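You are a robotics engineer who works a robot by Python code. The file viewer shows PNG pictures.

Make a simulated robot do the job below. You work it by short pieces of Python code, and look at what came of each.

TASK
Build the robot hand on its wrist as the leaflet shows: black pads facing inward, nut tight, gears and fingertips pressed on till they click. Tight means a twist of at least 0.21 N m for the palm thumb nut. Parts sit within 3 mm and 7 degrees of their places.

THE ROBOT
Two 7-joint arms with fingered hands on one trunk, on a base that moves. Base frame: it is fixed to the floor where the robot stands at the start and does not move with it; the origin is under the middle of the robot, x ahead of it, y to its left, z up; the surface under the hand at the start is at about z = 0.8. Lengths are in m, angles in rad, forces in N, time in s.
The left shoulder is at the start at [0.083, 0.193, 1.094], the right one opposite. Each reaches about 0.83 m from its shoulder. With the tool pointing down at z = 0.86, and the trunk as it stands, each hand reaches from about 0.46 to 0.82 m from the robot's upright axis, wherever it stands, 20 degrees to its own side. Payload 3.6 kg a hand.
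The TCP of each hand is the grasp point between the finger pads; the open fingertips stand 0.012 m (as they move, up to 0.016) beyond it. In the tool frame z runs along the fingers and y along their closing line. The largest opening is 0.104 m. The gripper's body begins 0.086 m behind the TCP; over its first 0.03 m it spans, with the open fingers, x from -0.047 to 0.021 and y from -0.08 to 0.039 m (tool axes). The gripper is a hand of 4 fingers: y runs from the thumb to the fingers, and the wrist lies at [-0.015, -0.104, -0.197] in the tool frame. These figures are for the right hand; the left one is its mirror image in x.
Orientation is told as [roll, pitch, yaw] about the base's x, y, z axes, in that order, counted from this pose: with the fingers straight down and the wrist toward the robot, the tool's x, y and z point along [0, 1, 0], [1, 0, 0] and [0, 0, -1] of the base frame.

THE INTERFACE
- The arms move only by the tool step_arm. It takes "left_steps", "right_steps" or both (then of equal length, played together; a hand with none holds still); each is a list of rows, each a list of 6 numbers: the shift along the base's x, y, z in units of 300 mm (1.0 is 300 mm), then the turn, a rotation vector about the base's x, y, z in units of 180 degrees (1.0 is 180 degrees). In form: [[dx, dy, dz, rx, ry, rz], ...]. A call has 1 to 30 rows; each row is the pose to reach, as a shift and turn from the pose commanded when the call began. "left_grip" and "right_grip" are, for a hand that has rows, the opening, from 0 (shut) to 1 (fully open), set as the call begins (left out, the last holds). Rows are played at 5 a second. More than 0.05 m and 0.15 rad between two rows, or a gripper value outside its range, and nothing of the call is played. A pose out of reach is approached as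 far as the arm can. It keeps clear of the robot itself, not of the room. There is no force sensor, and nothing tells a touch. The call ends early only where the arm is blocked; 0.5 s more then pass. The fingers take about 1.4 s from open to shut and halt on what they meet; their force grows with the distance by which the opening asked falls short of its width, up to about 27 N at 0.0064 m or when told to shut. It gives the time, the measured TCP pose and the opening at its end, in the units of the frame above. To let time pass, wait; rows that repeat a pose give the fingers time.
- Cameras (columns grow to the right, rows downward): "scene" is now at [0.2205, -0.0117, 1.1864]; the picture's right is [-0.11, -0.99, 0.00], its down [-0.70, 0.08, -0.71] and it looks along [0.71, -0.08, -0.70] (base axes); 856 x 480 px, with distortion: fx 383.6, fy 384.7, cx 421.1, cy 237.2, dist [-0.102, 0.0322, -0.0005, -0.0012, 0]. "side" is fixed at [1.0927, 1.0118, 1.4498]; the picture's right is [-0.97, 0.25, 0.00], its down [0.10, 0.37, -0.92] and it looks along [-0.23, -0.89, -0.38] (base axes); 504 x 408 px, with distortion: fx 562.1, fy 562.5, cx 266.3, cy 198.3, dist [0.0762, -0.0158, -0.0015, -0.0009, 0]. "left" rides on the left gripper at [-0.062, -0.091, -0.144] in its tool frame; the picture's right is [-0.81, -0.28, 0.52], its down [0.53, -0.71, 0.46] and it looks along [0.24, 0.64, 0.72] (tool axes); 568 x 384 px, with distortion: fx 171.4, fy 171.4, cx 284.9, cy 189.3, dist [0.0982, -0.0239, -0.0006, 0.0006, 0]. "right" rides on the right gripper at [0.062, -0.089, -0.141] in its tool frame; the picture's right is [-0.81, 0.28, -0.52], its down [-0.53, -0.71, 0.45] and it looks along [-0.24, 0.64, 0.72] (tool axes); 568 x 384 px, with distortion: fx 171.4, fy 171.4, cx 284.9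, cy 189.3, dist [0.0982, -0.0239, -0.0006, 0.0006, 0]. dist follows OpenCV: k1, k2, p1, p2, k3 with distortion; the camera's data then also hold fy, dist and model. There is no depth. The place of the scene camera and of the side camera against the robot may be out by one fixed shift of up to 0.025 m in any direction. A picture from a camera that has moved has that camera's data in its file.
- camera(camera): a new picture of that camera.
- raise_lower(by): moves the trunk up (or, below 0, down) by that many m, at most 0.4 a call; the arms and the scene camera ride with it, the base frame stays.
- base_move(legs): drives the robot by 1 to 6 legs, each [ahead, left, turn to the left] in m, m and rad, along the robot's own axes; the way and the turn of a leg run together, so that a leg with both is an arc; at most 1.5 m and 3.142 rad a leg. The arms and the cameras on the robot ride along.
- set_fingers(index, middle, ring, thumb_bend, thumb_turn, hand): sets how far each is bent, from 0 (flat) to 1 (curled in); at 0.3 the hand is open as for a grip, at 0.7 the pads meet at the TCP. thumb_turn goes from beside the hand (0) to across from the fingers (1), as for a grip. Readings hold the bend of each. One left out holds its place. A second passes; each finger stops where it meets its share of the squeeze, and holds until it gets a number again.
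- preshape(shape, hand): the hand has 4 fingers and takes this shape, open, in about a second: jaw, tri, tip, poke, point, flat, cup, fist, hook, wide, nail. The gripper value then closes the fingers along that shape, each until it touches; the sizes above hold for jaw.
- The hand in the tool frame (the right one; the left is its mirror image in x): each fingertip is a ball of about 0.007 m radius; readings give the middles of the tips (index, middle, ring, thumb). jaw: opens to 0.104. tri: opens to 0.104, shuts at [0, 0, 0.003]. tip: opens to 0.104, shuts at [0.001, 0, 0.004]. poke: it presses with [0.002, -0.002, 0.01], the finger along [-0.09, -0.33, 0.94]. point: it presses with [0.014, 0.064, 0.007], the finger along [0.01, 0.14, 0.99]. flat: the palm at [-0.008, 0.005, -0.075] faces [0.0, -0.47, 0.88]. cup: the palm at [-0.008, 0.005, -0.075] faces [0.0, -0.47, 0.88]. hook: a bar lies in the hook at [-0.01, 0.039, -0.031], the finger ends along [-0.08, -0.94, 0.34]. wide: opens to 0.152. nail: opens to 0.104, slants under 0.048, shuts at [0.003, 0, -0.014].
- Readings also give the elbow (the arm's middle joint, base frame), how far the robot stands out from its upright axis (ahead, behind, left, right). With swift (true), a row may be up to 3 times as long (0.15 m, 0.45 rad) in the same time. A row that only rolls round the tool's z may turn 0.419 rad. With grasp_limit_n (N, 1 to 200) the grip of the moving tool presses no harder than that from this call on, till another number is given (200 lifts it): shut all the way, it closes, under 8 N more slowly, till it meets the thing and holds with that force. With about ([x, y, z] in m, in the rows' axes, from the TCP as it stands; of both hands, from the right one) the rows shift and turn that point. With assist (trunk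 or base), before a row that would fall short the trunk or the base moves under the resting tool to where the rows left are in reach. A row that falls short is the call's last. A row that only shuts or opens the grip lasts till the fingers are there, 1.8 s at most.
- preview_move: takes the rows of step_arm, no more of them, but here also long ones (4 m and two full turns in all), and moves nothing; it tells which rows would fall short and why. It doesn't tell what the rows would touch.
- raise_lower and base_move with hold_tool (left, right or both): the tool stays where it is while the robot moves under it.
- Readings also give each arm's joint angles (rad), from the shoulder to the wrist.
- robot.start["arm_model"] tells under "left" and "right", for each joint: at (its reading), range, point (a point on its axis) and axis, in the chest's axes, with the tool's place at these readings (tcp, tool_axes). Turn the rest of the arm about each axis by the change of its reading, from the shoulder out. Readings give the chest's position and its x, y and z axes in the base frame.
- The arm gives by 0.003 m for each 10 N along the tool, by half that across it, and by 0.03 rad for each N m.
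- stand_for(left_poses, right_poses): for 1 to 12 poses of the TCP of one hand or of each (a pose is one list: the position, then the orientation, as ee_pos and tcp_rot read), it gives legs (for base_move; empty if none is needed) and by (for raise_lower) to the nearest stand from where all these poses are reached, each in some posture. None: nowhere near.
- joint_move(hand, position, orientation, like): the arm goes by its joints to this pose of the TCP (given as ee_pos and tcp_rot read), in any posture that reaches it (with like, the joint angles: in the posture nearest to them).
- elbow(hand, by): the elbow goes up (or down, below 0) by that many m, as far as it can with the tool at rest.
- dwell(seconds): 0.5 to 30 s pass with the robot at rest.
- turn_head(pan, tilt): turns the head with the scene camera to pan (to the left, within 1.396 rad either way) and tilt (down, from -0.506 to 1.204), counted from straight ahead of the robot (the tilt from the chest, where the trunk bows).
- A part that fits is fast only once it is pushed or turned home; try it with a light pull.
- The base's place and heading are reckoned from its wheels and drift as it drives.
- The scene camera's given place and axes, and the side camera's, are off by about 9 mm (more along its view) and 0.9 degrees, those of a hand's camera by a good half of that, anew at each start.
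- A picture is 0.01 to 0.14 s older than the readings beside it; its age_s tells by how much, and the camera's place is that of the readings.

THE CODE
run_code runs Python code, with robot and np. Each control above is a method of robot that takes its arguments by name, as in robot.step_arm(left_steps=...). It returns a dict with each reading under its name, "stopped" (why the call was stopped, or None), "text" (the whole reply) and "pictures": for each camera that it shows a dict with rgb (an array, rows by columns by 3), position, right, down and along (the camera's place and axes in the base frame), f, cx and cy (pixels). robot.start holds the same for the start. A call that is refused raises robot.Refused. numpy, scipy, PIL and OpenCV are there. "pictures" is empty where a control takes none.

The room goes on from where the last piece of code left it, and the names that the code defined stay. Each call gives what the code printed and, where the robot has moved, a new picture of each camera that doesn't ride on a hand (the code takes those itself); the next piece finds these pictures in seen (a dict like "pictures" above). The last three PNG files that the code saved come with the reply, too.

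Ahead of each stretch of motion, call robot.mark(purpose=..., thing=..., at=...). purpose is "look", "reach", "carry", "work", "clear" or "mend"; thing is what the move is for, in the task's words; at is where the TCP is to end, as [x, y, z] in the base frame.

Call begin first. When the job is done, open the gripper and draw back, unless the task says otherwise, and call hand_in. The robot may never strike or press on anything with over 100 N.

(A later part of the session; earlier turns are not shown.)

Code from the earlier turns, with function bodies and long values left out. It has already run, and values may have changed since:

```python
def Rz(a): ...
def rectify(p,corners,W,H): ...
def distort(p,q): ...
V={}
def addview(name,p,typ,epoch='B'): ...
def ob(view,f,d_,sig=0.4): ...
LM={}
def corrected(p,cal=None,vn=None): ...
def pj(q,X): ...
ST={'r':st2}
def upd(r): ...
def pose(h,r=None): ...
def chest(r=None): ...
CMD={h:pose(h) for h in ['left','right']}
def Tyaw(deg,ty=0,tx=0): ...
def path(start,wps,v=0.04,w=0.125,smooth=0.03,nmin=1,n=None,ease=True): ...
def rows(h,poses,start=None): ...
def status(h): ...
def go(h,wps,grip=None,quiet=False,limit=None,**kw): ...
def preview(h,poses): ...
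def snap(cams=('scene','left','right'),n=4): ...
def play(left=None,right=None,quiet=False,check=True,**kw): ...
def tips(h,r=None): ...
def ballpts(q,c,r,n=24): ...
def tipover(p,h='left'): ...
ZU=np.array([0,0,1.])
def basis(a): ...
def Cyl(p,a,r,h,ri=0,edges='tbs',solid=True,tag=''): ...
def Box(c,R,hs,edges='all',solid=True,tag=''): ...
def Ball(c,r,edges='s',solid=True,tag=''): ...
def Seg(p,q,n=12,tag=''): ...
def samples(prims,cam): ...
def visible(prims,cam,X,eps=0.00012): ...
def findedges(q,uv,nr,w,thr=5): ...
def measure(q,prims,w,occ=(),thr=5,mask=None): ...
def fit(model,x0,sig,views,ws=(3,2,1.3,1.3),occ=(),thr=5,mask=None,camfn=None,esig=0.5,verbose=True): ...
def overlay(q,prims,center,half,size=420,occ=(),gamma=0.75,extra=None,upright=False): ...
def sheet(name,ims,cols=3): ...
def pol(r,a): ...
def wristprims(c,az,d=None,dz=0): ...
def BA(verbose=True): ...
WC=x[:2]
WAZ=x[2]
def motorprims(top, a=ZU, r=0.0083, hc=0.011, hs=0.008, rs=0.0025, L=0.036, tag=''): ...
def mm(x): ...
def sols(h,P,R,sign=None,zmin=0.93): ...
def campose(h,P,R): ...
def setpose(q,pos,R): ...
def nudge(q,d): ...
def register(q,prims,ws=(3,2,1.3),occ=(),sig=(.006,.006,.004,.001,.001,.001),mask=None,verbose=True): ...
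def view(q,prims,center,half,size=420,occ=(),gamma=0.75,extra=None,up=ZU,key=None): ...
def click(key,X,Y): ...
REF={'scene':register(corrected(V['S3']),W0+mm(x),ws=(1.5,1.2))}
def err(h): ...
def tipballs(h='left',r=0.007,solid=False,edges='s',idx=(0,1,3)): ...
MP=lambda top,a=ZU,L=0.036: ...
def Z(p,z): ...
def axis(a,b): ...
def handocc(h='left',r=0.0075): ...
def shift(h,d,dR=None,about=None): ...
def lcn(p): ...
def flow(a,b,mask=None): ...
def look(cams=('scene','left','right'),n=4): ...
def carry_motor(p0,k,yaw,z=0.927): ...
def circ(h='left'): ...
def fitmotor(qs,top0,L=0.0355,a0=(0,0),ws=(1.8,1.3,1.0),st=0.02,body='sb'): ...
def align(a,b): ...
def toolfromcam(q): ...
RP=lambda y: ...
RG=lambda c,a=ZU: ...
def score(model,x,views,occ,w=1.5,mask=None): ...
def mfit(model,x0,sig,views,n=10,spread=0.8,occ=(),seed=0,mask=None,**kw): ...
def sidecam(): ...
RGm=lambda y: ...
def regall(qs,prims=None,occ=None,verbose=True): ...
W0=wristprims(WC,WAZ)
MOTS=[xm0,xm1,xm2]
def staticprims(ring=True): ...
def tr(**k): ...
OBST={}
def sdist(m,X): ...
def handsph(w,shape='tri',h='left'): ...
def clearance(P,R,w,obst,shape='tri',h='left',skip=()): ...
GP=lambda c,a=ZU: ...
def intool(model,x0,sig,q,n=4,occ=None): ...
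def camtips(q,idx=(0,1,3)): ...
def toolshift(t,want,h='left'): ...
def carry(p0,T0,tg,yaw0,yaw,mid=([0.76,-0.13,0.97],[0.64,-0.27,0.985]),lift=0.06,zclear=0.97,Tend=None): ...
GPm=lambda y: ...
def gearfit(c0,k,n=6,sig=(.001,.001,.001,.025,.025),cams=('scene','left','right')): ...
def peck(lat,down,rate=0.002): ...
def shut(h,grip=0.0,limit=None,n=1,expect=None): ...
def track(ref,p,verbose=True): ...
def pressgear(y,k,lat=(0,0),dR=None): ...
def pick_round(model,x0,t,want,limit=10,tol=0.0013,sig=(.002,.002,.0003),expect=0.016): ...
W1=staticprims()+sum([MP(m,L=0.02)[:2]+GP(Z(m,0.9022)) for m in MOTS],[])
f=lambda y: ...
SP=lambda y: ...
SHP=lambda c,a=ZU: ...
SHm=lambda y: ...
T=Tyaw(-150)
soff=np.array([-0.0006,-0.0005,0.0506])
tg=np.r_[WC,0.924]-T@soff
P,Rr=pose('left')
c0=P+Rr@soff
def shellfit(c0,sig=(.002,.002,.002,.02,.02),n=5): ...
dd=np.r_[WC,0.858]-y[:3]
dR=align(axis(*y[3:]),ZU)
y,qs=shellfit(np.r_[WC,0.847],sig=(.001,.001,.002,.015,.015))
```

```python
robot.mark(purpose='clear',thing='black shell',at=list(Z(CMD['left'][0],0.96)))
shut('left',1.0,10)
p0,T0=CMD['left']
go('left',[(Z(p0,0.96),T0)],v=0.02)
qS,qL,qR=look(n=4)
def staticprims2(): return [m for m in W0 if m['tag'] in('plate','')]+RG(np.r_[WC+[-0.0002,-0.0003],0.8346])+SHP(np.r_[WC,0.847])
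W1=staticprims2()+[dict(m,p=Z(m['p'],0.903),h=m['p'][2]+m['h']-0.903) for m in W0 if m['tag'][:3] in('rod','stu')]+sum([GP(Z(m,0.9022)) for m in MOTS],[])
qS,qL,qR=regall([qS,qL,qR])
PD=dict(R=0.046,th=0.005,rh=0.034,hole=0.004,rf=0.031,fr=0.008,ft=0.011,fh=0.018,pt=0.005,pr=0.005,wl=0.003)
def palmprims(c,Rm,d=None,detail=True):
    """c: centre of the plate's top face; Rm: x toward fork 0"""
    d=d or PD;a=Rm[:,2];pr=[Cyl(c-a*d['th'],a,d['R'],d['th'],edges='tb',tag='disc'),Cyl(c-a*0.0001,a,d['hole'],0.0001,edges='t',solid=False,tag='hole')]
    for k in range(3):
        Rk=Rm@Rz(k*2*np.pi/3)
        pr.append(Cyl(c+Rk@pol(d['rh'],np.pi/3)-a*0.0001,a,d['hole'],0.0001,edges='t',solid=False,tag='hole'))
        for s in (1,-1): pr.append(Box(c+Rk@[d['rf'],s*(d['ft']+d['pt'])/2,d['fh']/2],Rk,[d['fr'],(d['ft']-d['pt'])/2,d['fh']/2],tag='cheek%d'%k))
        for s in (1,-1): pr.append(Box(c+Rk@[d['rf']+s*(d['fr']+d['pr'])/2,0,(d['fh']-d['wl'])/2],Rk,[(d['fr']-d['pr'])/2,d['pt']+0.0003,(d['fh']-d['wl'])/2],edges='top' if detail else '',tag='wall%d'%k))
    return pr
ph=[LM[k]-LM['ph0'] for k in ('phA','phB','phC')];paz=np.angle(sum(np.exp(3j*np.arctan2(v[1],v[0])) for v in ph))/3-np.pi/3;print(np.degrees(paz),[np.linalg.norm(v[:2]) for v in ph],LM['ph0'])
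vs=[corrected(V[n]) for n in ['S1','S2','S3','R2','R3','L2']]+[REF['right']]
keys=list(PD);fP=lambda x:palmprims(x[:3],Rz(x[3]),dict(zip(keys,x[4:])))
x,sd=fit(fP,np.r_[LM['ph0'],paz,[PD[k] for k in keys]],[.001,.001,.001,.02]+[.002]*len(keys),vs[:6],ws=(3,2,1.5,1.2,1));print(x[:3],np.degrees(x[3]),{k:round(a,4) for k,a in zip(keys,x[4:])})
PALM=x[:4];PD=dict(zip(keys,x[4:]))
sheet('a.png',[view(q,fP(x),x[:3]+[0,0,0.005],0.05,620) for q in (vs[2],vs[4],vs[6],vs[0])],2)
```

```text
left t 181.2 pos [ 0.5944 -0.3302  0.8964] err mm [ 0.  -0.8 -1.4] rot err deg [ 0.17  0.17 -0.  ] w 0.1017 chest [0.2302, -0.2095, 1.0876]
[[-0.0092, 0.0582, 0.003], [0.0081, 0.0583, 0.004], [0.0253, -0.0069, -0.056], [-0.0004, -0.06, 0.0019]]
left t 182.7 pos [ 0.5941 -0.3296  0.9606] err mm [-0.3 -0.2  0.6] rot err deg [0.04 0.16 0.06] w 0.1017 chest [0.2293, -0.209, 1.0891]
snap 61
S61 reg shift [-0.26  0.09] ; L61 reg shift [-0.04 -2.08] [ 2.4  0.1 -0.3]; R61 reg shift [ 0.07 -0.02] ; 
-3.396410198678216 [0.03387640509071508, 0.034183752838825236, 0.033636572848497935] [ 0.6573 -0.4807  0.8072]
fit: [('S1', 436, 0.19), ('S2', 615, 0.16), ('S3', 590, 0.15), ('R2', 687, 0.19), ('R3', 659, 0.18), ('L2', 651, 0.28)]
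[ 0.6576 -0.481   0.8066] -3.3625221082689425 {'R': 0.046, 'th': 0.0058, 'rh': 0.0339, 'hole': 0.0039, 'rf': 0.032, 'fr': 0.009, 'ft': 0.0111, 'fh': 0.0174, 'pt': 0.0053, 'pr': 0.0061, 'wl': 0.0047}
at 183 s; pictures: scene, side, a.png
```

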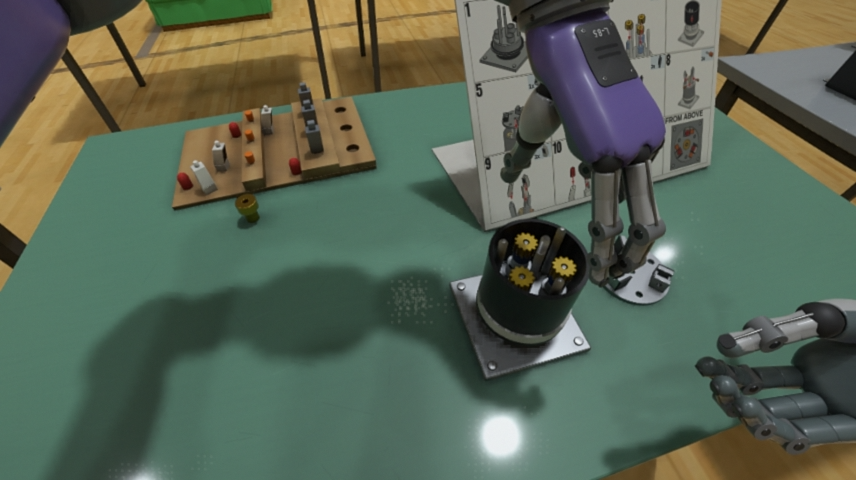

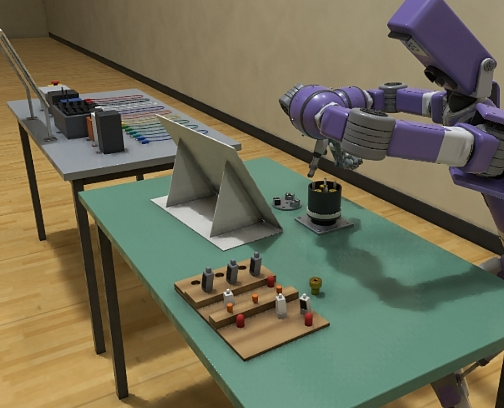

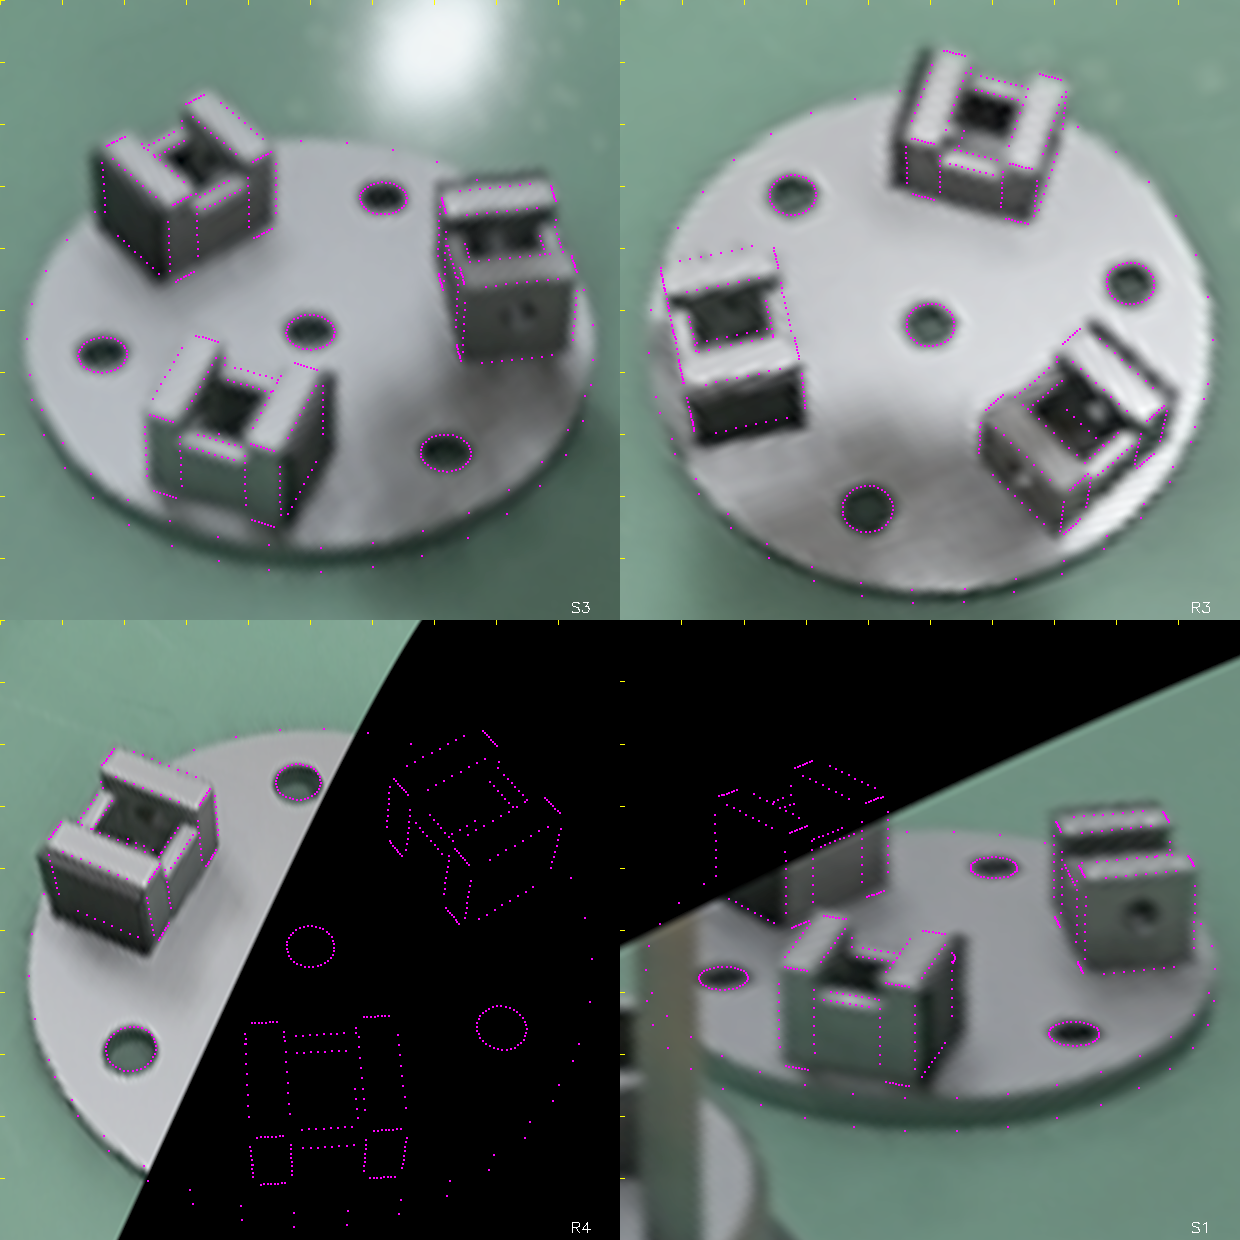

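```python
def palmprims(c,Rm,d=None,detail=True):
    d=d or PD;a=Rm[:,2];pr=[Cyl(c-a*d['th'],a,d['R'],d['th'],edges='tb',tag='disc'),Cyl(c-a*0.0001,a,d['hole'],0.0001,edges='t',solid=False,tag='hole')]
    for k in range(3):
        Rk=Rm@Rz(k*2*np.pi/3)
        pr.append(Cyl(c+Rk@pol(d['rh'],np.pi/3)-a*0.0001,a,d['hole'],0.0001,edges='t',solid=False,tag='hole'))
        for s,ex in ((1,0.002),(-1,0)): pr.append(Box(c+Rk@[d['rf'],s*(d['ft']+ex+d['pt'])/2,d['fh']/2],Rk,[d['fr'],(d['ft']+ex-d['pt'])/2,d['fh']/2],tag='cheek%d'%k))
        for s in (1,-1): pr.append(Box(c+Rk@[d['rf']+s*(d['fr']+d['pr'])/2,0,(d['fh']-d['wl'])/2],Rk,[(d['fr']-d['pr'])/2,d['pt']+0.0003,(d['fh']-d['wl'])/2],edges='top' if detail else '',tag='wall%d'%k))
    return pr
x,sd=fit(fP,x,[.001,.001,.001,.02]+[.001]*len(keys),vs[:6],ws=(1.5,1.2,1));print(x[:3],np.degrees(x[3]),{k:round(a,4) for k,a in zip(keys,x[4:])})
PALM=x[:4];PD=dict(zip(keys,x[4:]))
yawP=np.degrees(PALM[3])-60-7;T=Tyaw(yawP);poff=np.array([0.0067,0.0087,0.0135])
tg=PALM[:3]-T@poff
w_=[([0.62,-0.40,0.965],Tyaw(-120)),(Z(tg,0.92),Tyaw(yawP-10)),(Z(tg,0.85),T)]
print(yawP,preview('left',path(CMD['left'],w_+[(tg,T)]))['text'][:100])
robot.mark(purpose='reach',thing='palm plate',at=list(tg))
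upd(robot.preshape(shape='jaw',hand='left'))
go('left',w_,smooth=0.03,v=0.03)
print(ST['r']['left_fingertips'],ST['r']['left_joint angles'])
qS,qL,qR=look(n=4)
PM=lambda y:palmprims(y[:3],Rz(y[3]))
y,t=intool(PM,PALM,[.002,.002,.0005,.01],qL,n=3)
sheet('a.png',[view(qS,PM(PALM)+tipballs(idx=(0,1,2,3)),y[:3]+[0,0,0.02],0.075,500),view(qL,PM(y)+camtips(qL,(0,1,2,3)),y[:3]+[0,0,0.02],0.075,500)],2)
```

```text
fit: [('S1', 437, 0.21), ('S2', 619, 0.17), ('S3', 600, 0.14), ('R2', 686, 0.2), ('R3', 658, 0.19), ('L2', 648, 0.28)]
[ 0.6575 -0.481   0.8066] -3.2627645426544114 {'R': 0.046, 'th': 0.0058, 'rh': 0.0339, 'hole': 0.0039, 'rf': 0.0319, 'fr': 0.009, 'ft': 0.0112, 'fh': 0.0174, 'pt': 0.0053, 'pr': 0.0061, 'wl': 0.0048}
-70.26276454265441 every row is in reach
left fingertips at the last pose, as now bent (base frame): [[0.659, -0.533, 0
left t 186.9 pos [ 0.6459 -0.4748  0.8477] err mm [-2.4  0.2 -2.3] rot err deg [0.   0.   0.02] w 0.1017 chest [0.2292, -0.209, 1.0895]
[[-0.0057, 0.0573, 0.0026], [0.0112, 0.0583, 0.004], [0.0275, 0.0594, 0.0001], [-0.0004, -0.06, 0.0019]] [2.525, 0.229, -2.162, 1.639, 1.456, -0.517, 0.745]
snap 62
scores [346, 345, 344]
world [ 0.6563 -0.481   0.8061 -0.0555] in tool mm [ 7.2 10.  42.8]
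at 187 s; pictures: scene, side, a.png
```

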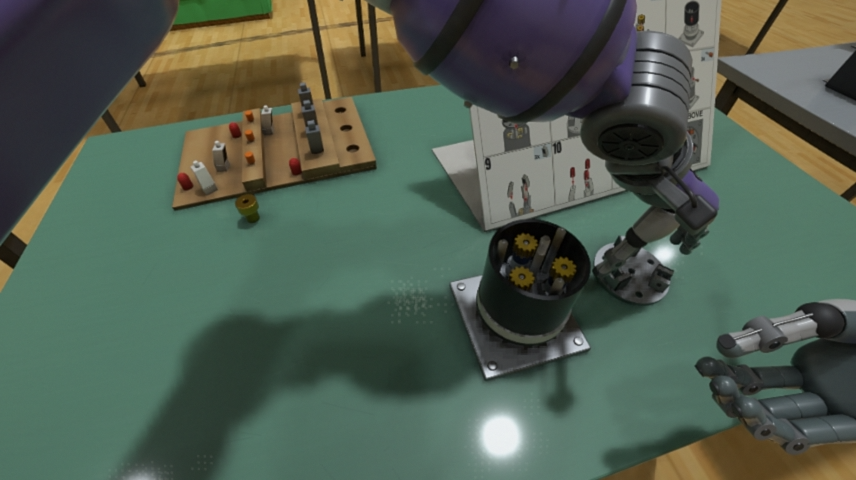

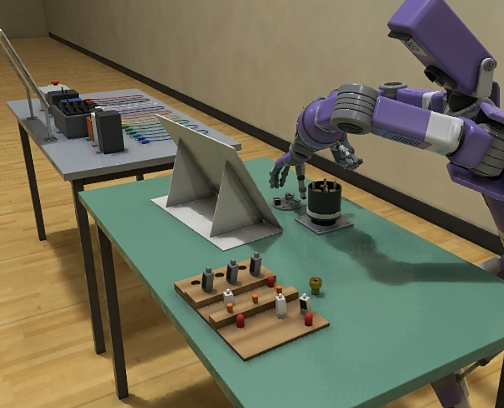

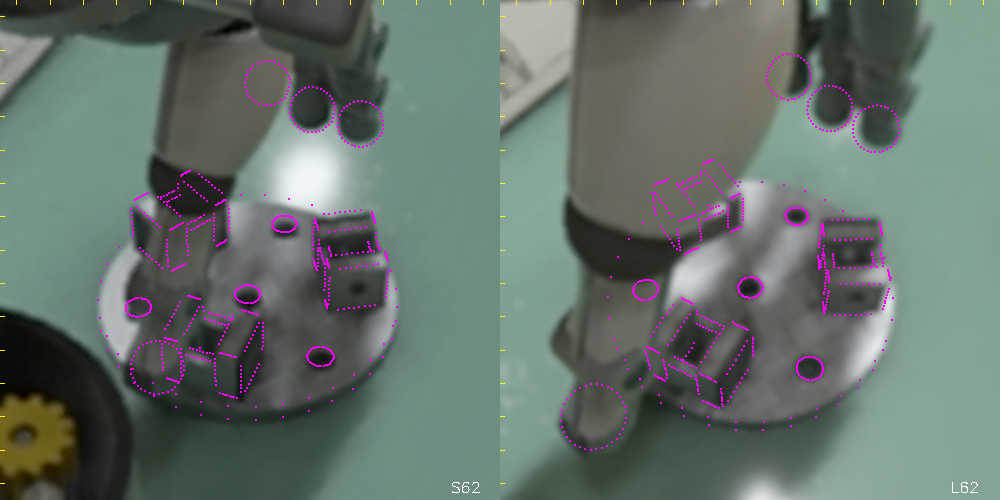

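```python
dd=toolshift(t,[0.0067,0.0087,0.013])
go('left',[shift('left',[dd[0],dd[1],-0.01]),shift('left',dd)],v=0.01,limit=12)
qL,=look(('left',));y,t=intool(PM,PALM,[.002,.002,.0005,.01],qL,n=2)
assert np.abs(t-[0.0067,0.0087,0.013]).max()<0.003
r=upd(robot.set_fingers(index=0.7,ring=0.7,thumb_bend=0.7,hand='left'));print(r['t'],r['left_fingertips'],r['left_bend']);status('left')
qS,qL=look(('scene','left'),3)
y,t=intool(PM,PALM,[.002,.002,.0005,.02],qL,n=2)
sheet('a.png',[view(qS,tipballs(idx=(0,1,2,3)),y[:3]+[0,0,0.01],0.065,500),view(qL,PM(y)+camtips(qL,(0,1,2,3)),y[:3]+[0,0,0.01],0.065,500)],2)
```

```text
left t 188.1 pos [ 0.648  -0.4766  0.8178] err mm [-1.1 -0.5 -2.4] rot err deg [0.09 0.09 0.02] w 0.1017 chest [0.2292, -0.209, 1.0915]
snap 63
scores [230, 220]
world [ 0.6569 -0.4819  0.8057 -0.0588] in tool mm [ 5.5  8.1 11.8]
189.1 [[-0.0085, 0.0441, 0.0057], [0.0112, 0.0583, 0.004], [0.0316, 0.0435, 0.0031], [-0.0044, -0.0351, 0.0059]] [0.4, 0.3, 0.42, 0.35, 0.98]
left t 189.1 pos [ 0.6486 -0.4771  0.8194] err mm [-0.5 -1.  -0.8] rot err deg [0.09 0.09 0.02] w 0.0639 chest [0.2292, -0.209, 1.0914]
snap 64
scores [86, 84]
world [ 0.6558 -0.4805  0.8068 -0.0289] in tool mm [ 6.1  6.2 11.7]
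at 189 s; pictures: scene, side, a.png
```

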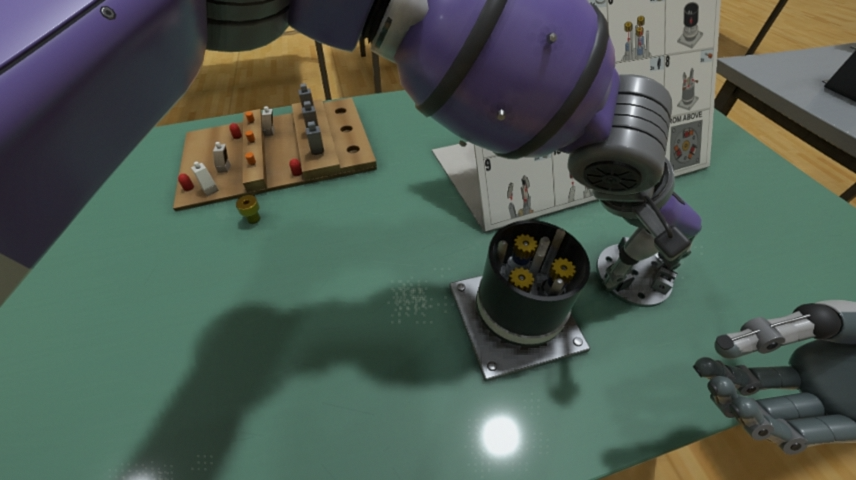

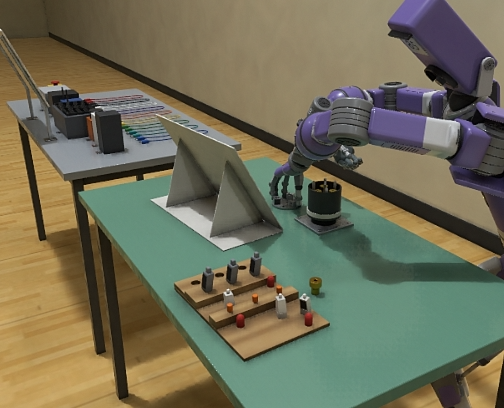

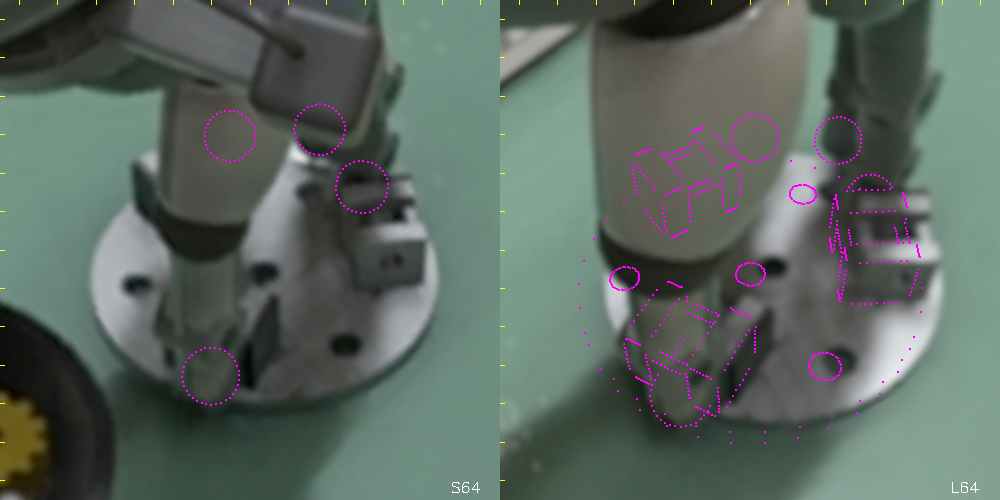

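```python
robot.mark(purpose='carry',thing='palm plate',at=list(np.r_[WC,0.93]))
go('left',[shift('left',[0,0,0.02])],v=0.005)
print(ST['r']['left_fingertips'],ST['r']['left_bend'])
qS,qL,qR=look(n=4)
def RT(az,tx,ty): return align(ZU,axis(tx,ty))@Rz(az)
PM6=lambda y:palmprims(y[:3],RT(*y[3:6]))
P,Rr=pose('left')
y,sd=mfit(PM6,np.r_[P+Rr@[0.002,0.012,0.012],PALM[3],0,0],[.002,.002,.002,.04,.04,.04],[qS,qL,qR],n=8,occ=handocc(),ws=(3.5,2.5,1.5,1.2));print(y[:3],np.degrees(y[3:]),'in tool',Rr.T@(y[:3]-P))
sheet('a.png',[view(q,PM6(y),y[:3]+[0,0,0.01],0.06,occ=handocc()) for q in (qS,qL,qR)])
```

```text
left t 190.7 pos [ 0.6491 -0.4775  0.8399] err mm [-0.  -1.4 -0.3] rot err deg [0.09 0.09 0.02] w 0.0637 chest [0.2293, -0.2091, 1.0914]
[[-0.0092, 0.0431, 0.006], [0.0112, 0.0583, 0.004], [0.0328, 0.0427, 0.0033], [-0.0037, -0.0345, 0.0072]] [0.4, 0.3, 0.42, 0.34, 0.98]
snap 65
scores [472, 471, 471, 470, 470, 280, 275, 212]
[ 0.6571 -0.4863  0.8253] [-4.4974  0.4004 -0.7515] in tool [0.0046 0.011  0.0146]
at 191 s; pictures: scene, side, a.png
```

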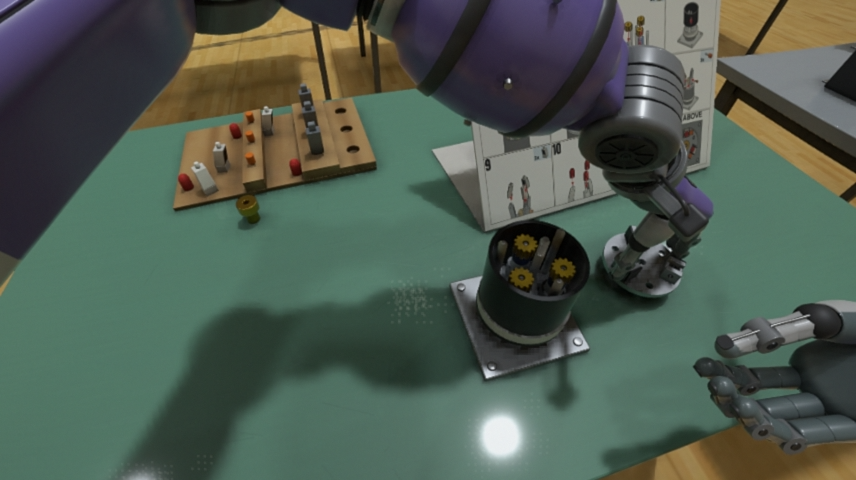

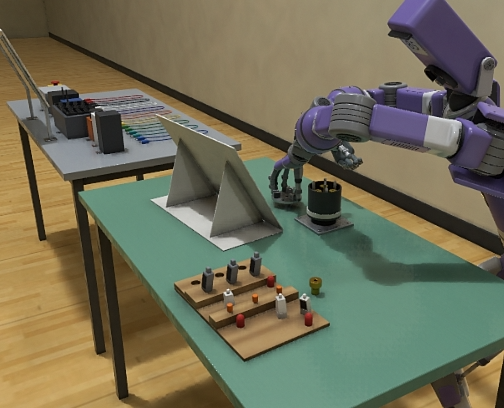

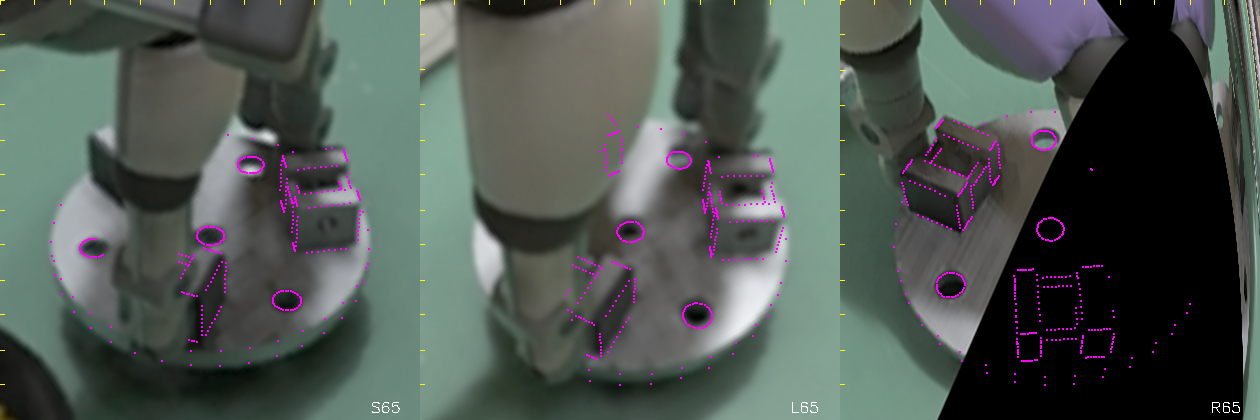

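```python
def movepart(c_now,R_now,c_to,R_to,h='left'):
    dR=R_to@R_now.T;p,R=CMD[h];return (np.asarray(c_to)+dR@(p-c_now),dR@R)
cN,RN=y[:3],RT(*y[3:6])
W=lambda c,az=WAZ:movepart(cN,RN,c,Rz(az))
go('left',[W(Z(cN,0.93),y[3]+0.1),W([0.62,-0.39,0.965],WAZ-0.05),W(np.r_[WC,0.962]),W(np.r_[WC,0.944])],smooth=0.03,v=0.028)
def palmfit(c0,az0,sig=(.002,.002,.002,.02,.02,.02),n=5):
    qs=regall(look(n=4),occ=handocc()+palmprims(c0,Rz(az0)))
    y,sd=mfit(PM6,np.r_[c0,az0,0,0],sig,qs,n=n,occ=handocc()+W1,ws=(3,2,1.3,1.1));print(y[:3],'off mm',((y[:2]-WC)*1000).round(1),'az err',round(np.degrees(y[3]-WAZ),2),'tilt',np.degrees(y[4:]).round(1))
    sheet('a.png',[view(q,PM6(y)+W1,y[:3]+[0,0,-0.01],0.06,occ=handocc()) for q in qs]);return y,qs
y,qs=palmfit(np.r_[WC,0.944],WAZ)
```

```text
left t 193.6 pos [ 0.5826 -0.3245  0.9597] err mm [-0.8 -1.4  1. ] rot err deg [ 0.08 -0.3  -0.13] w 0.0638 chest [0.23, -0.208, 1.0903]
snap 66
S66 reg shift [-0.29  0.63] ; L66 reg shift [ 0.55 -0.59] [-0.3  1.   0.9]; R66 reg shift [-0.01 -0.01] ; 
scores [510, 469, 376, 289, 282]
[ 0.5943 -0.3307  0.9463] off mm [-0.4 -0.8] az err 0.05 tilt [-1.   0.5]
at 194 s; pictures: scene, side, a.png
```

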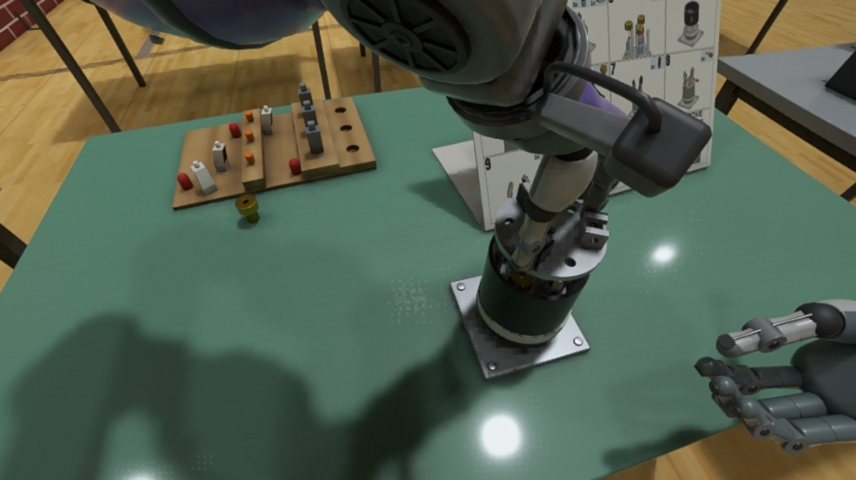

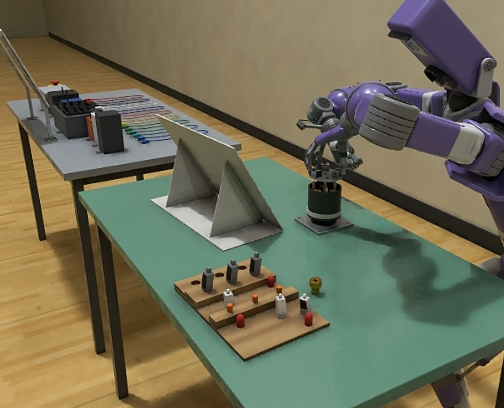

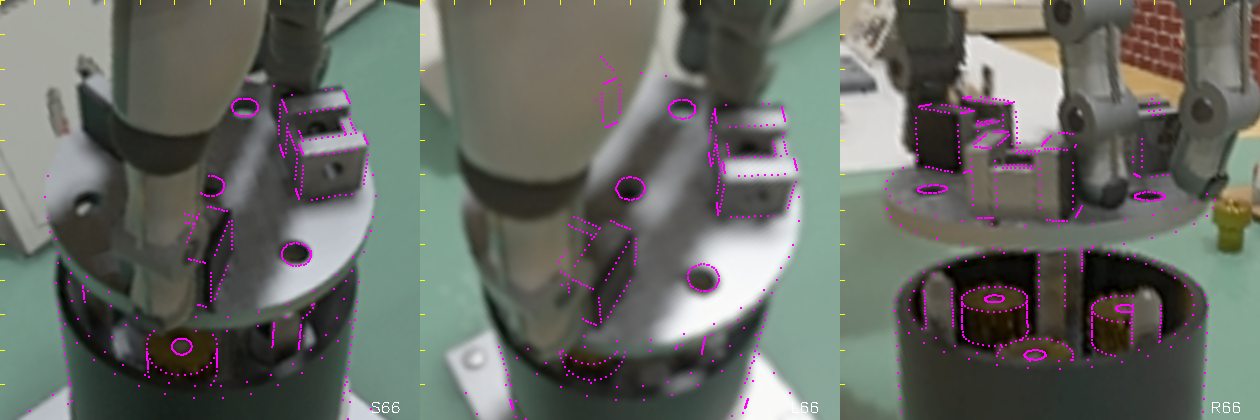

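```python
go('left',[movepart(y[:3],RT(*y[3:6]),np.r_[WC,0.9405],Rz(WAZ))],nmin=2)
y,qs=palmfit(np.r_[WC,0.9405],WAZ,sig=(.001,.001,.001,.01,.01,.01),n=4)
```

```text
left t 194.2 pos [ 0.5835 -0.3238  0.9538] err mm [-0.5 -1.4  0.7] rot err deg [ 0.1  -0.02 -0.08] w 0.0638 chest [0.2301, -0.2081, 1.0903]
snap 67
S67 reg shift [-0.12  0.21] ; L67 reg shift [ 0.42 -0.38] [-0.6  0.7  1.6]; R67 reg shift [ 0.07 -0.01] ; 
scores [582, 580, 580, 580]
[ 0.5944 -0.3296  0.9396] off mm [-0.3  0.3] az err 0.1 tilt [-0.2 -0.7]
at 194 s; pictures: scene, side, a.png
```

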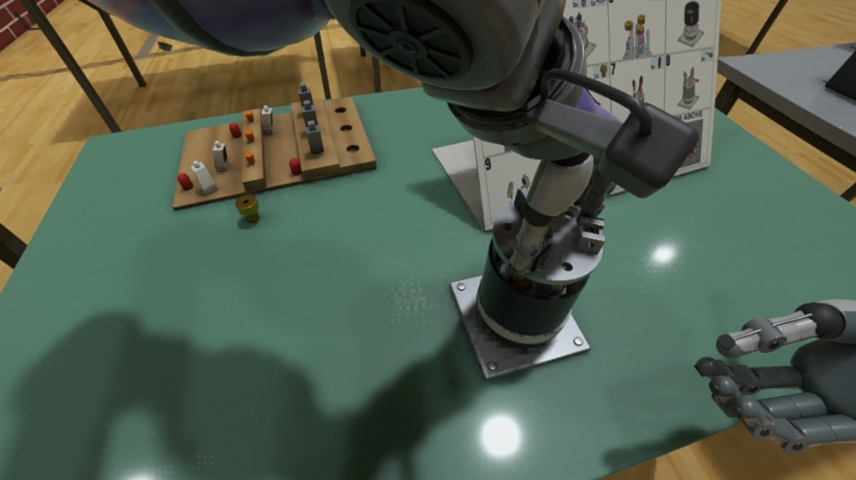

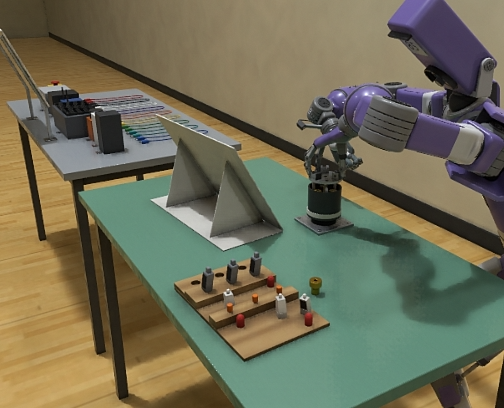

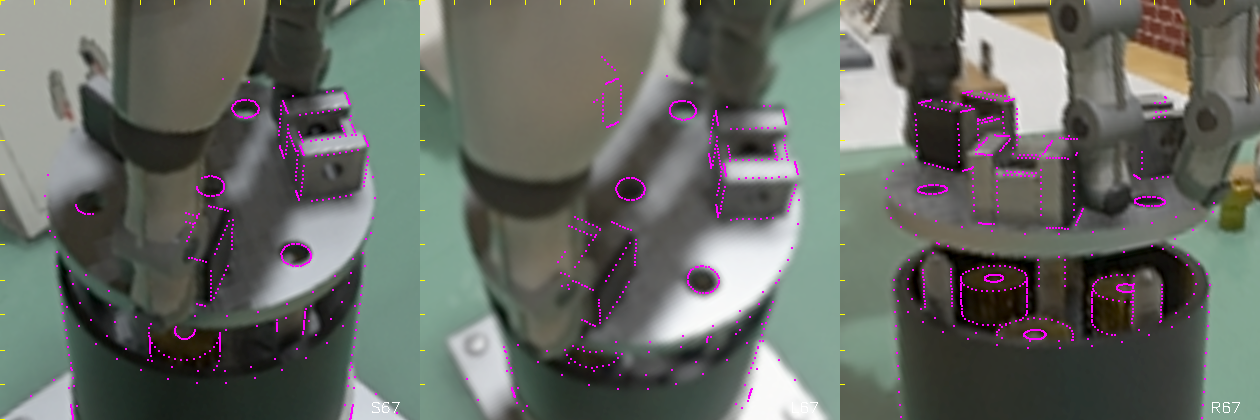

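```python
peck([0.0003,-0.0002],0.004)
y,qs=palmfit(np.r_[WC,0.936],WAZ,sig=(.001,.001,.0015,.01,.02,.02),n=4);print(ST['r']['left_fingertips'])
```

```text
left t 195.4 pos [ 0.5849 -0.324   0.9501] err mm [ 0.6 -1.4  1. ] rot err deg [ 0.18 -0.11 -0.03] w 0.0638 chest [0.23, -0.208, 1.0903]
snap 68
S68 reg shift [0.09 0.22] ; L68 reg shift [-0.24 -1.52] [-1.3  1.5  0.5]; R68 reg shift [ 0.04 -0.18] ; 
scores [558, 547, 546, 542]
[ 0.5946 -0.3294  0.9359] off mm [-0.1  0.5] az err -0.43 tilt [-0.5 -1. ]
[[-0.0092, 0.0431, 0.006], [0.0112, 0.0583, 0.004], [0.0328, 0.0427, 0.0033], [-0.0037, -0.0345, 0.0072]]
at 195 s; pictures: scene, side, a.png
```

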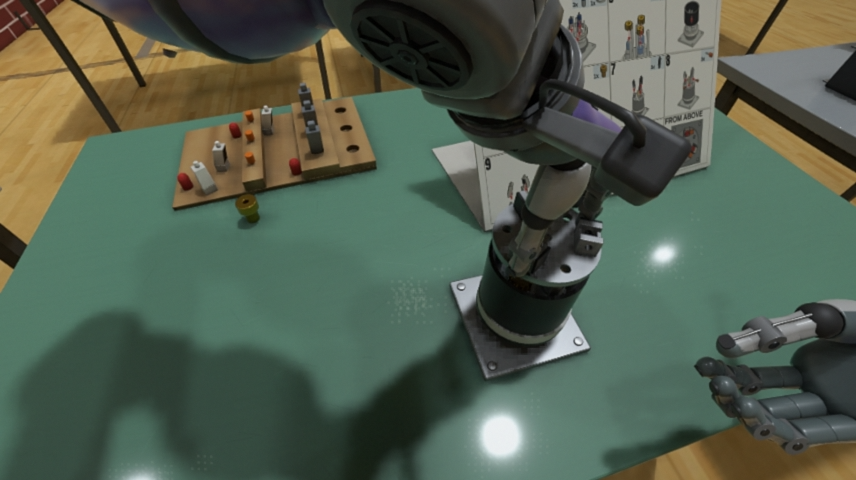

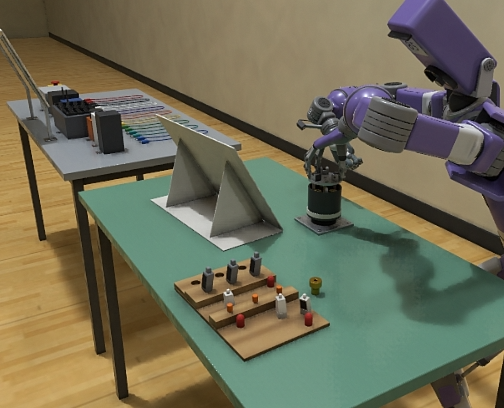

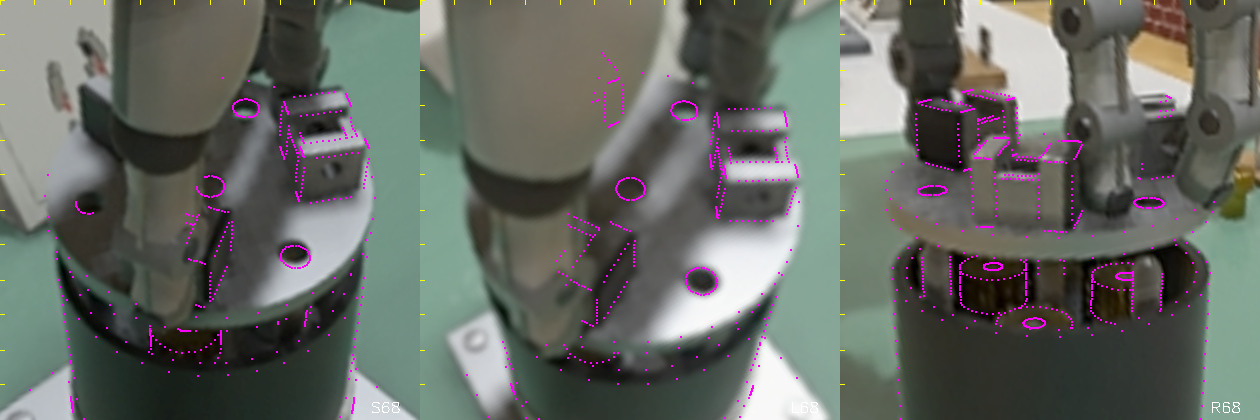

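```python
tgt=movepart(y[:3],RT(y[3]*0.7+0.3*WAZ,y[4]*0.6,y[5]*0.6),np.r_[WC+[0,0.0001],0.9212],Rz(WAZ))
go('left',[tgt],v=0.0025,ease=False)
y,qs=palmfit(np.r_[WC,0.9215],WAZ,sig=(.001,.001,.0015,.01,.02,.02),n=4);print(ST['r']['left_fingertips'])
```

```text
left t 197.1 pos [ 0.5836 -0.324   0.9341] err mm [-0.9 -1.1 -0.3] rot err deg [-0.06 -0.01  0.02] w 0.0638 chest [0.23, -0.2079, 1.0903]
snap 69
S69 reg shift [-0.11  0.45] ; L69 reg shift [ 0.05 -0.34] [-0.8  0.7  1.4]; R69 reg shift [0.09 0.21] ; 
scores [532, 530, 529, 529]
[ 0.595  -0.3302  0.9208] off mm [ 0.3 -0.3] az err -0.22 tilt [-0.1  0. ]
[[-0.0092, 0.0431, 0.006], [0.0112, 0.0583, 0.004], [0.0328, 0.0427, 0.0033], [-0.0037, -0.0345, 0.0072]]
at 197 s; pictures: scene, side, a.png
```

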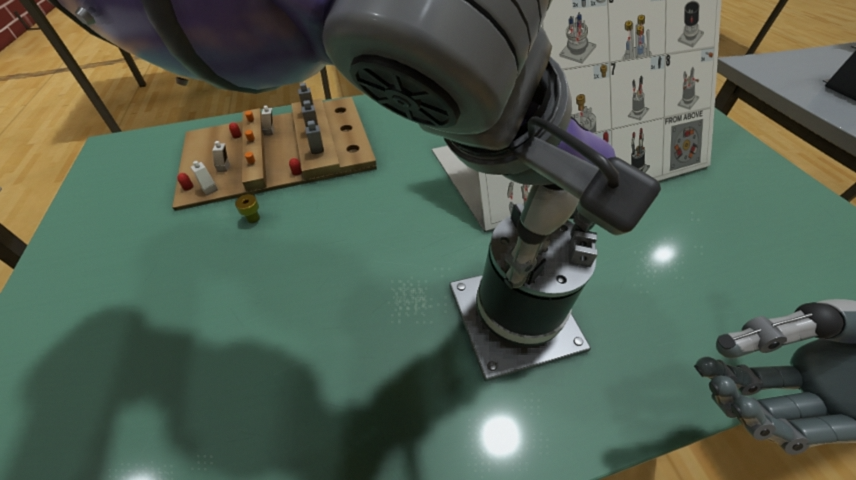

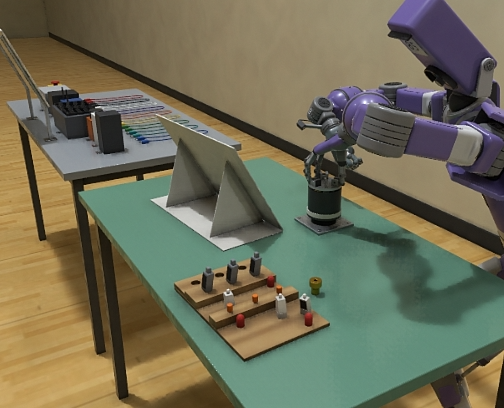

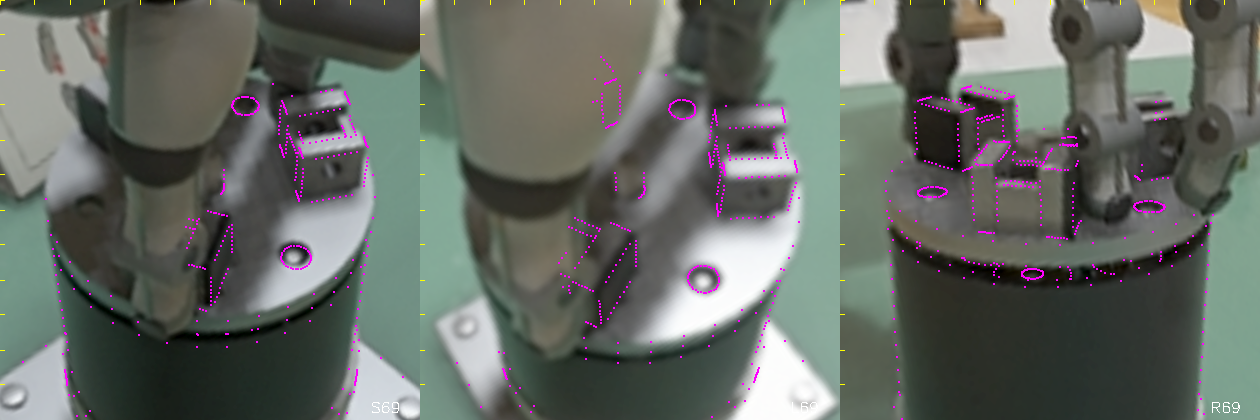

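```python
go('left',[shift('left',[0,0,-0.006])],v=0.002,ease=False)
robot.mark(purpose='clear',thing='palm plate',at=list(Z(CMD['left'][0],0.975)))
shut('left',0.9,10)
if ST['r']['left_grip_width']<0.08: play(left=[CMD['left']]*2,check=False)
p0,T0=CMD['left']
go('left',[(Z(p0,0.975),T0)],v=0.02)
y,qs=palmfit(np.r_[WC,0.9154],WAZ,sig=(.001,.001,.001,.01,.01,.01),n=3);PAL=y
vs=[corrected(V[n]) for n in ['S0','S2','S3','L2','R3','D0','R0']]
ND=dict(rh=0.015,hh=0.011,rs=0.009,H=0.032,hole=0.004)
def nutprims(top,a=ZU,d=None):
    d=d or ND;return [Cyl(top-a*d['hh'],a,d['rh'],d['hh'],ri=d['hole'],edges='tbis',tag='head'),Cyl(top-a*d['H'],a,d['rs'],d['H']-d['hh'],edges='sb',tag='stem')]
kn=list(ND);fN=lambda x:nutprims(x[:3],ZU,dict(zip(kn,x[3:])))
x,sd=mfit(fN,np.r_[LM['nut'],[ND[k] for k in kn]],[.001]*3+[.0015]*5,vs,n=3,ws=(2,1.5,1.2));print(x);ND=dict(zip(kn,x[3:]));NUT=x[:3]
sheet('b.png',[view(vs[i],fN(x),NUT-[0,0,0.015],0.03) for i in (1,2,4)])
print([(yw,round(clearance(Z(NUT,NUT[2]-0.002),Tyaw(yw),0.042,OBST,skip=['nut'])[0]*1000,1)) for yw in range(-45,76,15)])
```

```text
left t 198.2 pos [ 0.584  -0.3237  0.9297] err mm [-0.5 -0.8  1.3] rot err deg [-0.06 -0.01  0.02] w 0.0638 chest [0.23, -0.208, 1.0903]
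left t 198.9 pos [ 0.5828 -0.3247  0.9288] err mm [-1.7 -1.8  0.4] rot err deg [-0.14 -0.08 -0.04] w 0.0941 chest [0.23, -0.208, 1.0903]
[[-0.0056, 0.0523, 0.0054], [0.0112, 0.055, 0.0041], [0.0284, 0.0532, 0.0001], [-0.0001, -0.0523, 0.0038]]
left t 200.1 pos [ 0.5838 -0.3247  0.9777] err mm [-0.7 -1.8  2.7] rot err deg [-0.14 -0.08  0.02] w 0.0941 chest [0.23, -0.2085, 1.0899]
snap 70
S70 reg shift [-0.54  0.45] ; L70 reg shift [-0.78 -1.09] [-1.3  0.9 -0.3]; R70 reg shift [ 0.1 -0.2] ; 
scores [790, 789, 789]
[ 0.5942 -0.3293  0.9161] off mm [-0.5  0.6] az err -0.3 tilt [ 0.8 -0.5]
scores [817, 817, 816]
[0.7337 0.0114 0.833  0.0137 0.0121 0.0087 0.0324 0.0037]
[(-45, 23.0), (-30, 16.9), (-15, 13.2), (0, 11.6), (15, 11.9), (30, 11.6), (45, 12.0), (60, 15.8), (75, 22.7)]
at 200 s; pictures: scene, side, a.png, b.png
```

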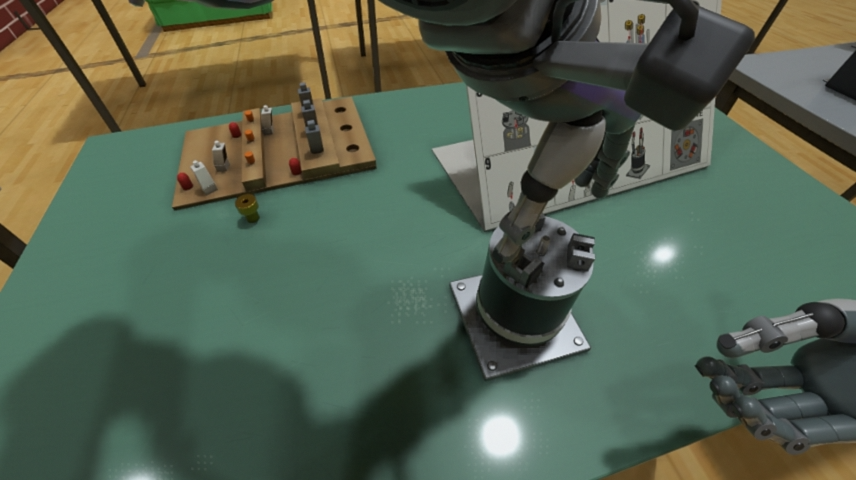

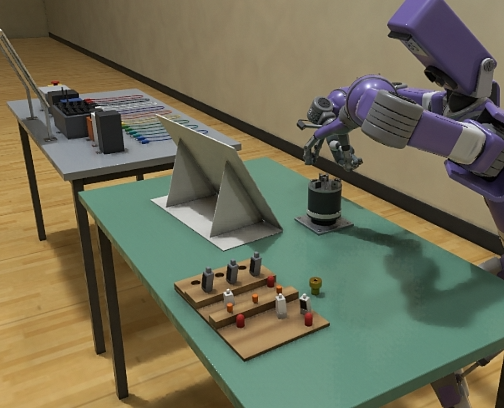

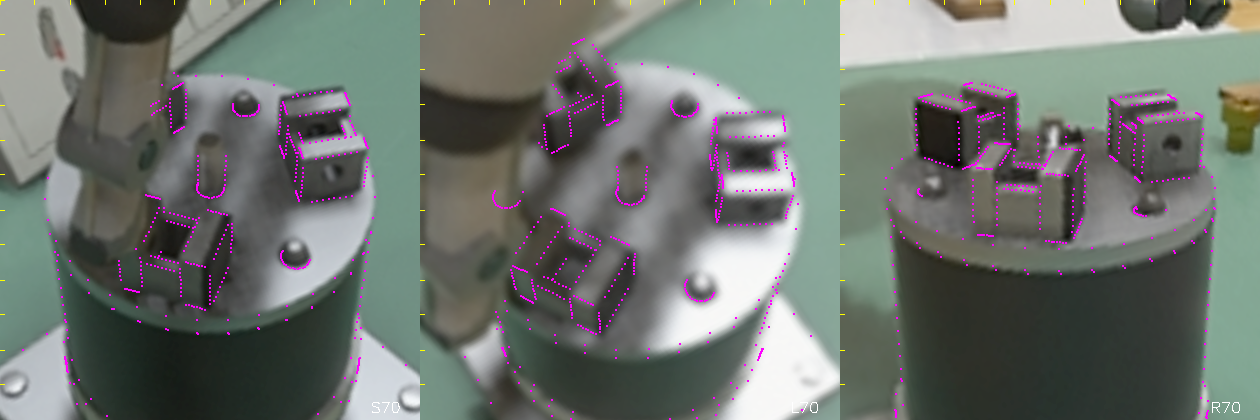

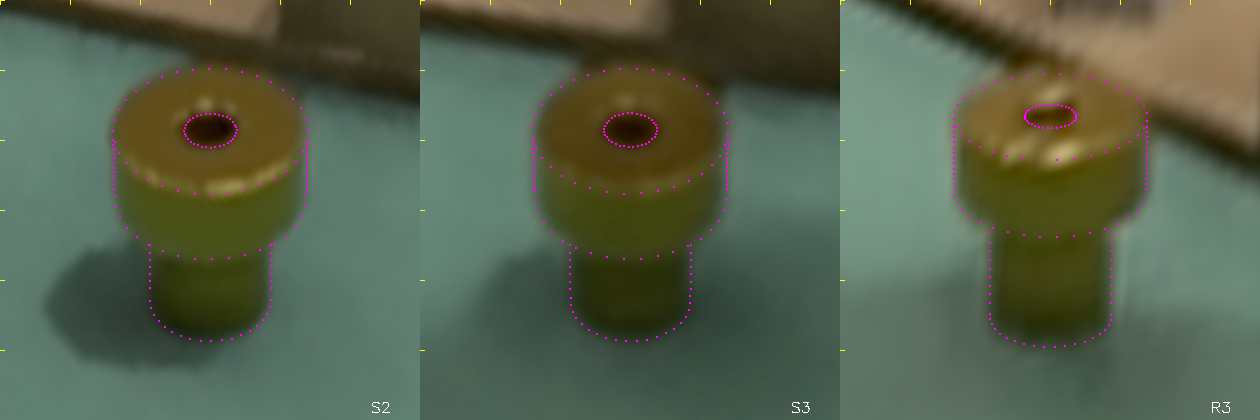

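```python
ND.update(rh=0.0139,rs=0.0088,H=0.032,hole=0.0039)
PAL=np.r_[WC+[-0.0003,0.0003],0.916,WAZ-0.003]
def staticprims3(): return staticprims2()+palmprims(PAL[:3],Rz(PAL[3]))
STUD=Cyl(np.r_[WC,0.916],ZU,0.0038,0.0165,edges='s',tag='stud')
W1=staticprims3()+[STUD]
T=Tyaw(20);tg=Z(NUT,0.862)
robot.mark(purpose='reach',thing='palm thumb nut',at=list(Z(NUT,0.832)))
upd(robot.preshape(shape='tri',hand='left'))
go('left',[([0.64,-0.2,0.975],Tyaw(-25)),([0.72,-0.02,0.91],Tyaw(15)),(tg,T)],grip=0.38,smooth=0.04)
qL,=look(('left',))
y,t=intool(nutprims,NUT,[.002,.002,.0003],qL)
c=pick_round(nutprims,NUT,t,[0,0,-0.001],expect=0.024,tol=0.001)
qL,=look(('left',));y,t=intool(nutprims,NUT,[.002,.002,.0003],qL)
sheet('a.png',[view(qL,nutprims(y)+camtips(qL),y,0.04)],1)
```

```text
left t 203.9 pos [0.7317 0.0124 0.8606] err mm [-2.   1.  -1.4] rot err deg [ 0.01  0.13 -0.  ] w 0.0396 chest [0.23, -0.2084, 1.0895]
snap 71
scores [92, 91, 91, 91]
world [0.7352 0.0126 0.8327] in tool mm [ 0.   4.  29.6]
left t 205.2 pos [0.7363 0.0132 0.8306] err mm [-1.2  0.5 -0.8] rot err deg [ 0.01  0.13 -0.  ] w 0.0396 chest [0.23, -0.2084, 1.0895]
snap 72
scores [79, 78, 78, 78]
world [0.7338 0.0124 0.8327] in tool mm [ 0.3 -2.2 -1.9]
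left t 206.5 pos [0.7363 0.0134 0.8305] err mm [-1.2  0.7 -0.9] rot err deg [ 0.01  0.13 -0.  ] w 0.0205 chest [0.23, -0.2085, 1.0895]
[[-0.0091, 0.0161, 0.0041], [0.0098, 0.0156, 0.004], [0.0255, -0.0074, -0.0564], [0.0012, -0.0196, 0.0034]]
[-0.0001 -0.0006  0.    ] 0.019008349503233875
snap 73
scores [65, 64, 64, 64]
world [0.7351 0.0126 0.8328] in tool mm [-0.1 -0.8 -2.1]
at 207 s; pictures: scene, side, a.png
```

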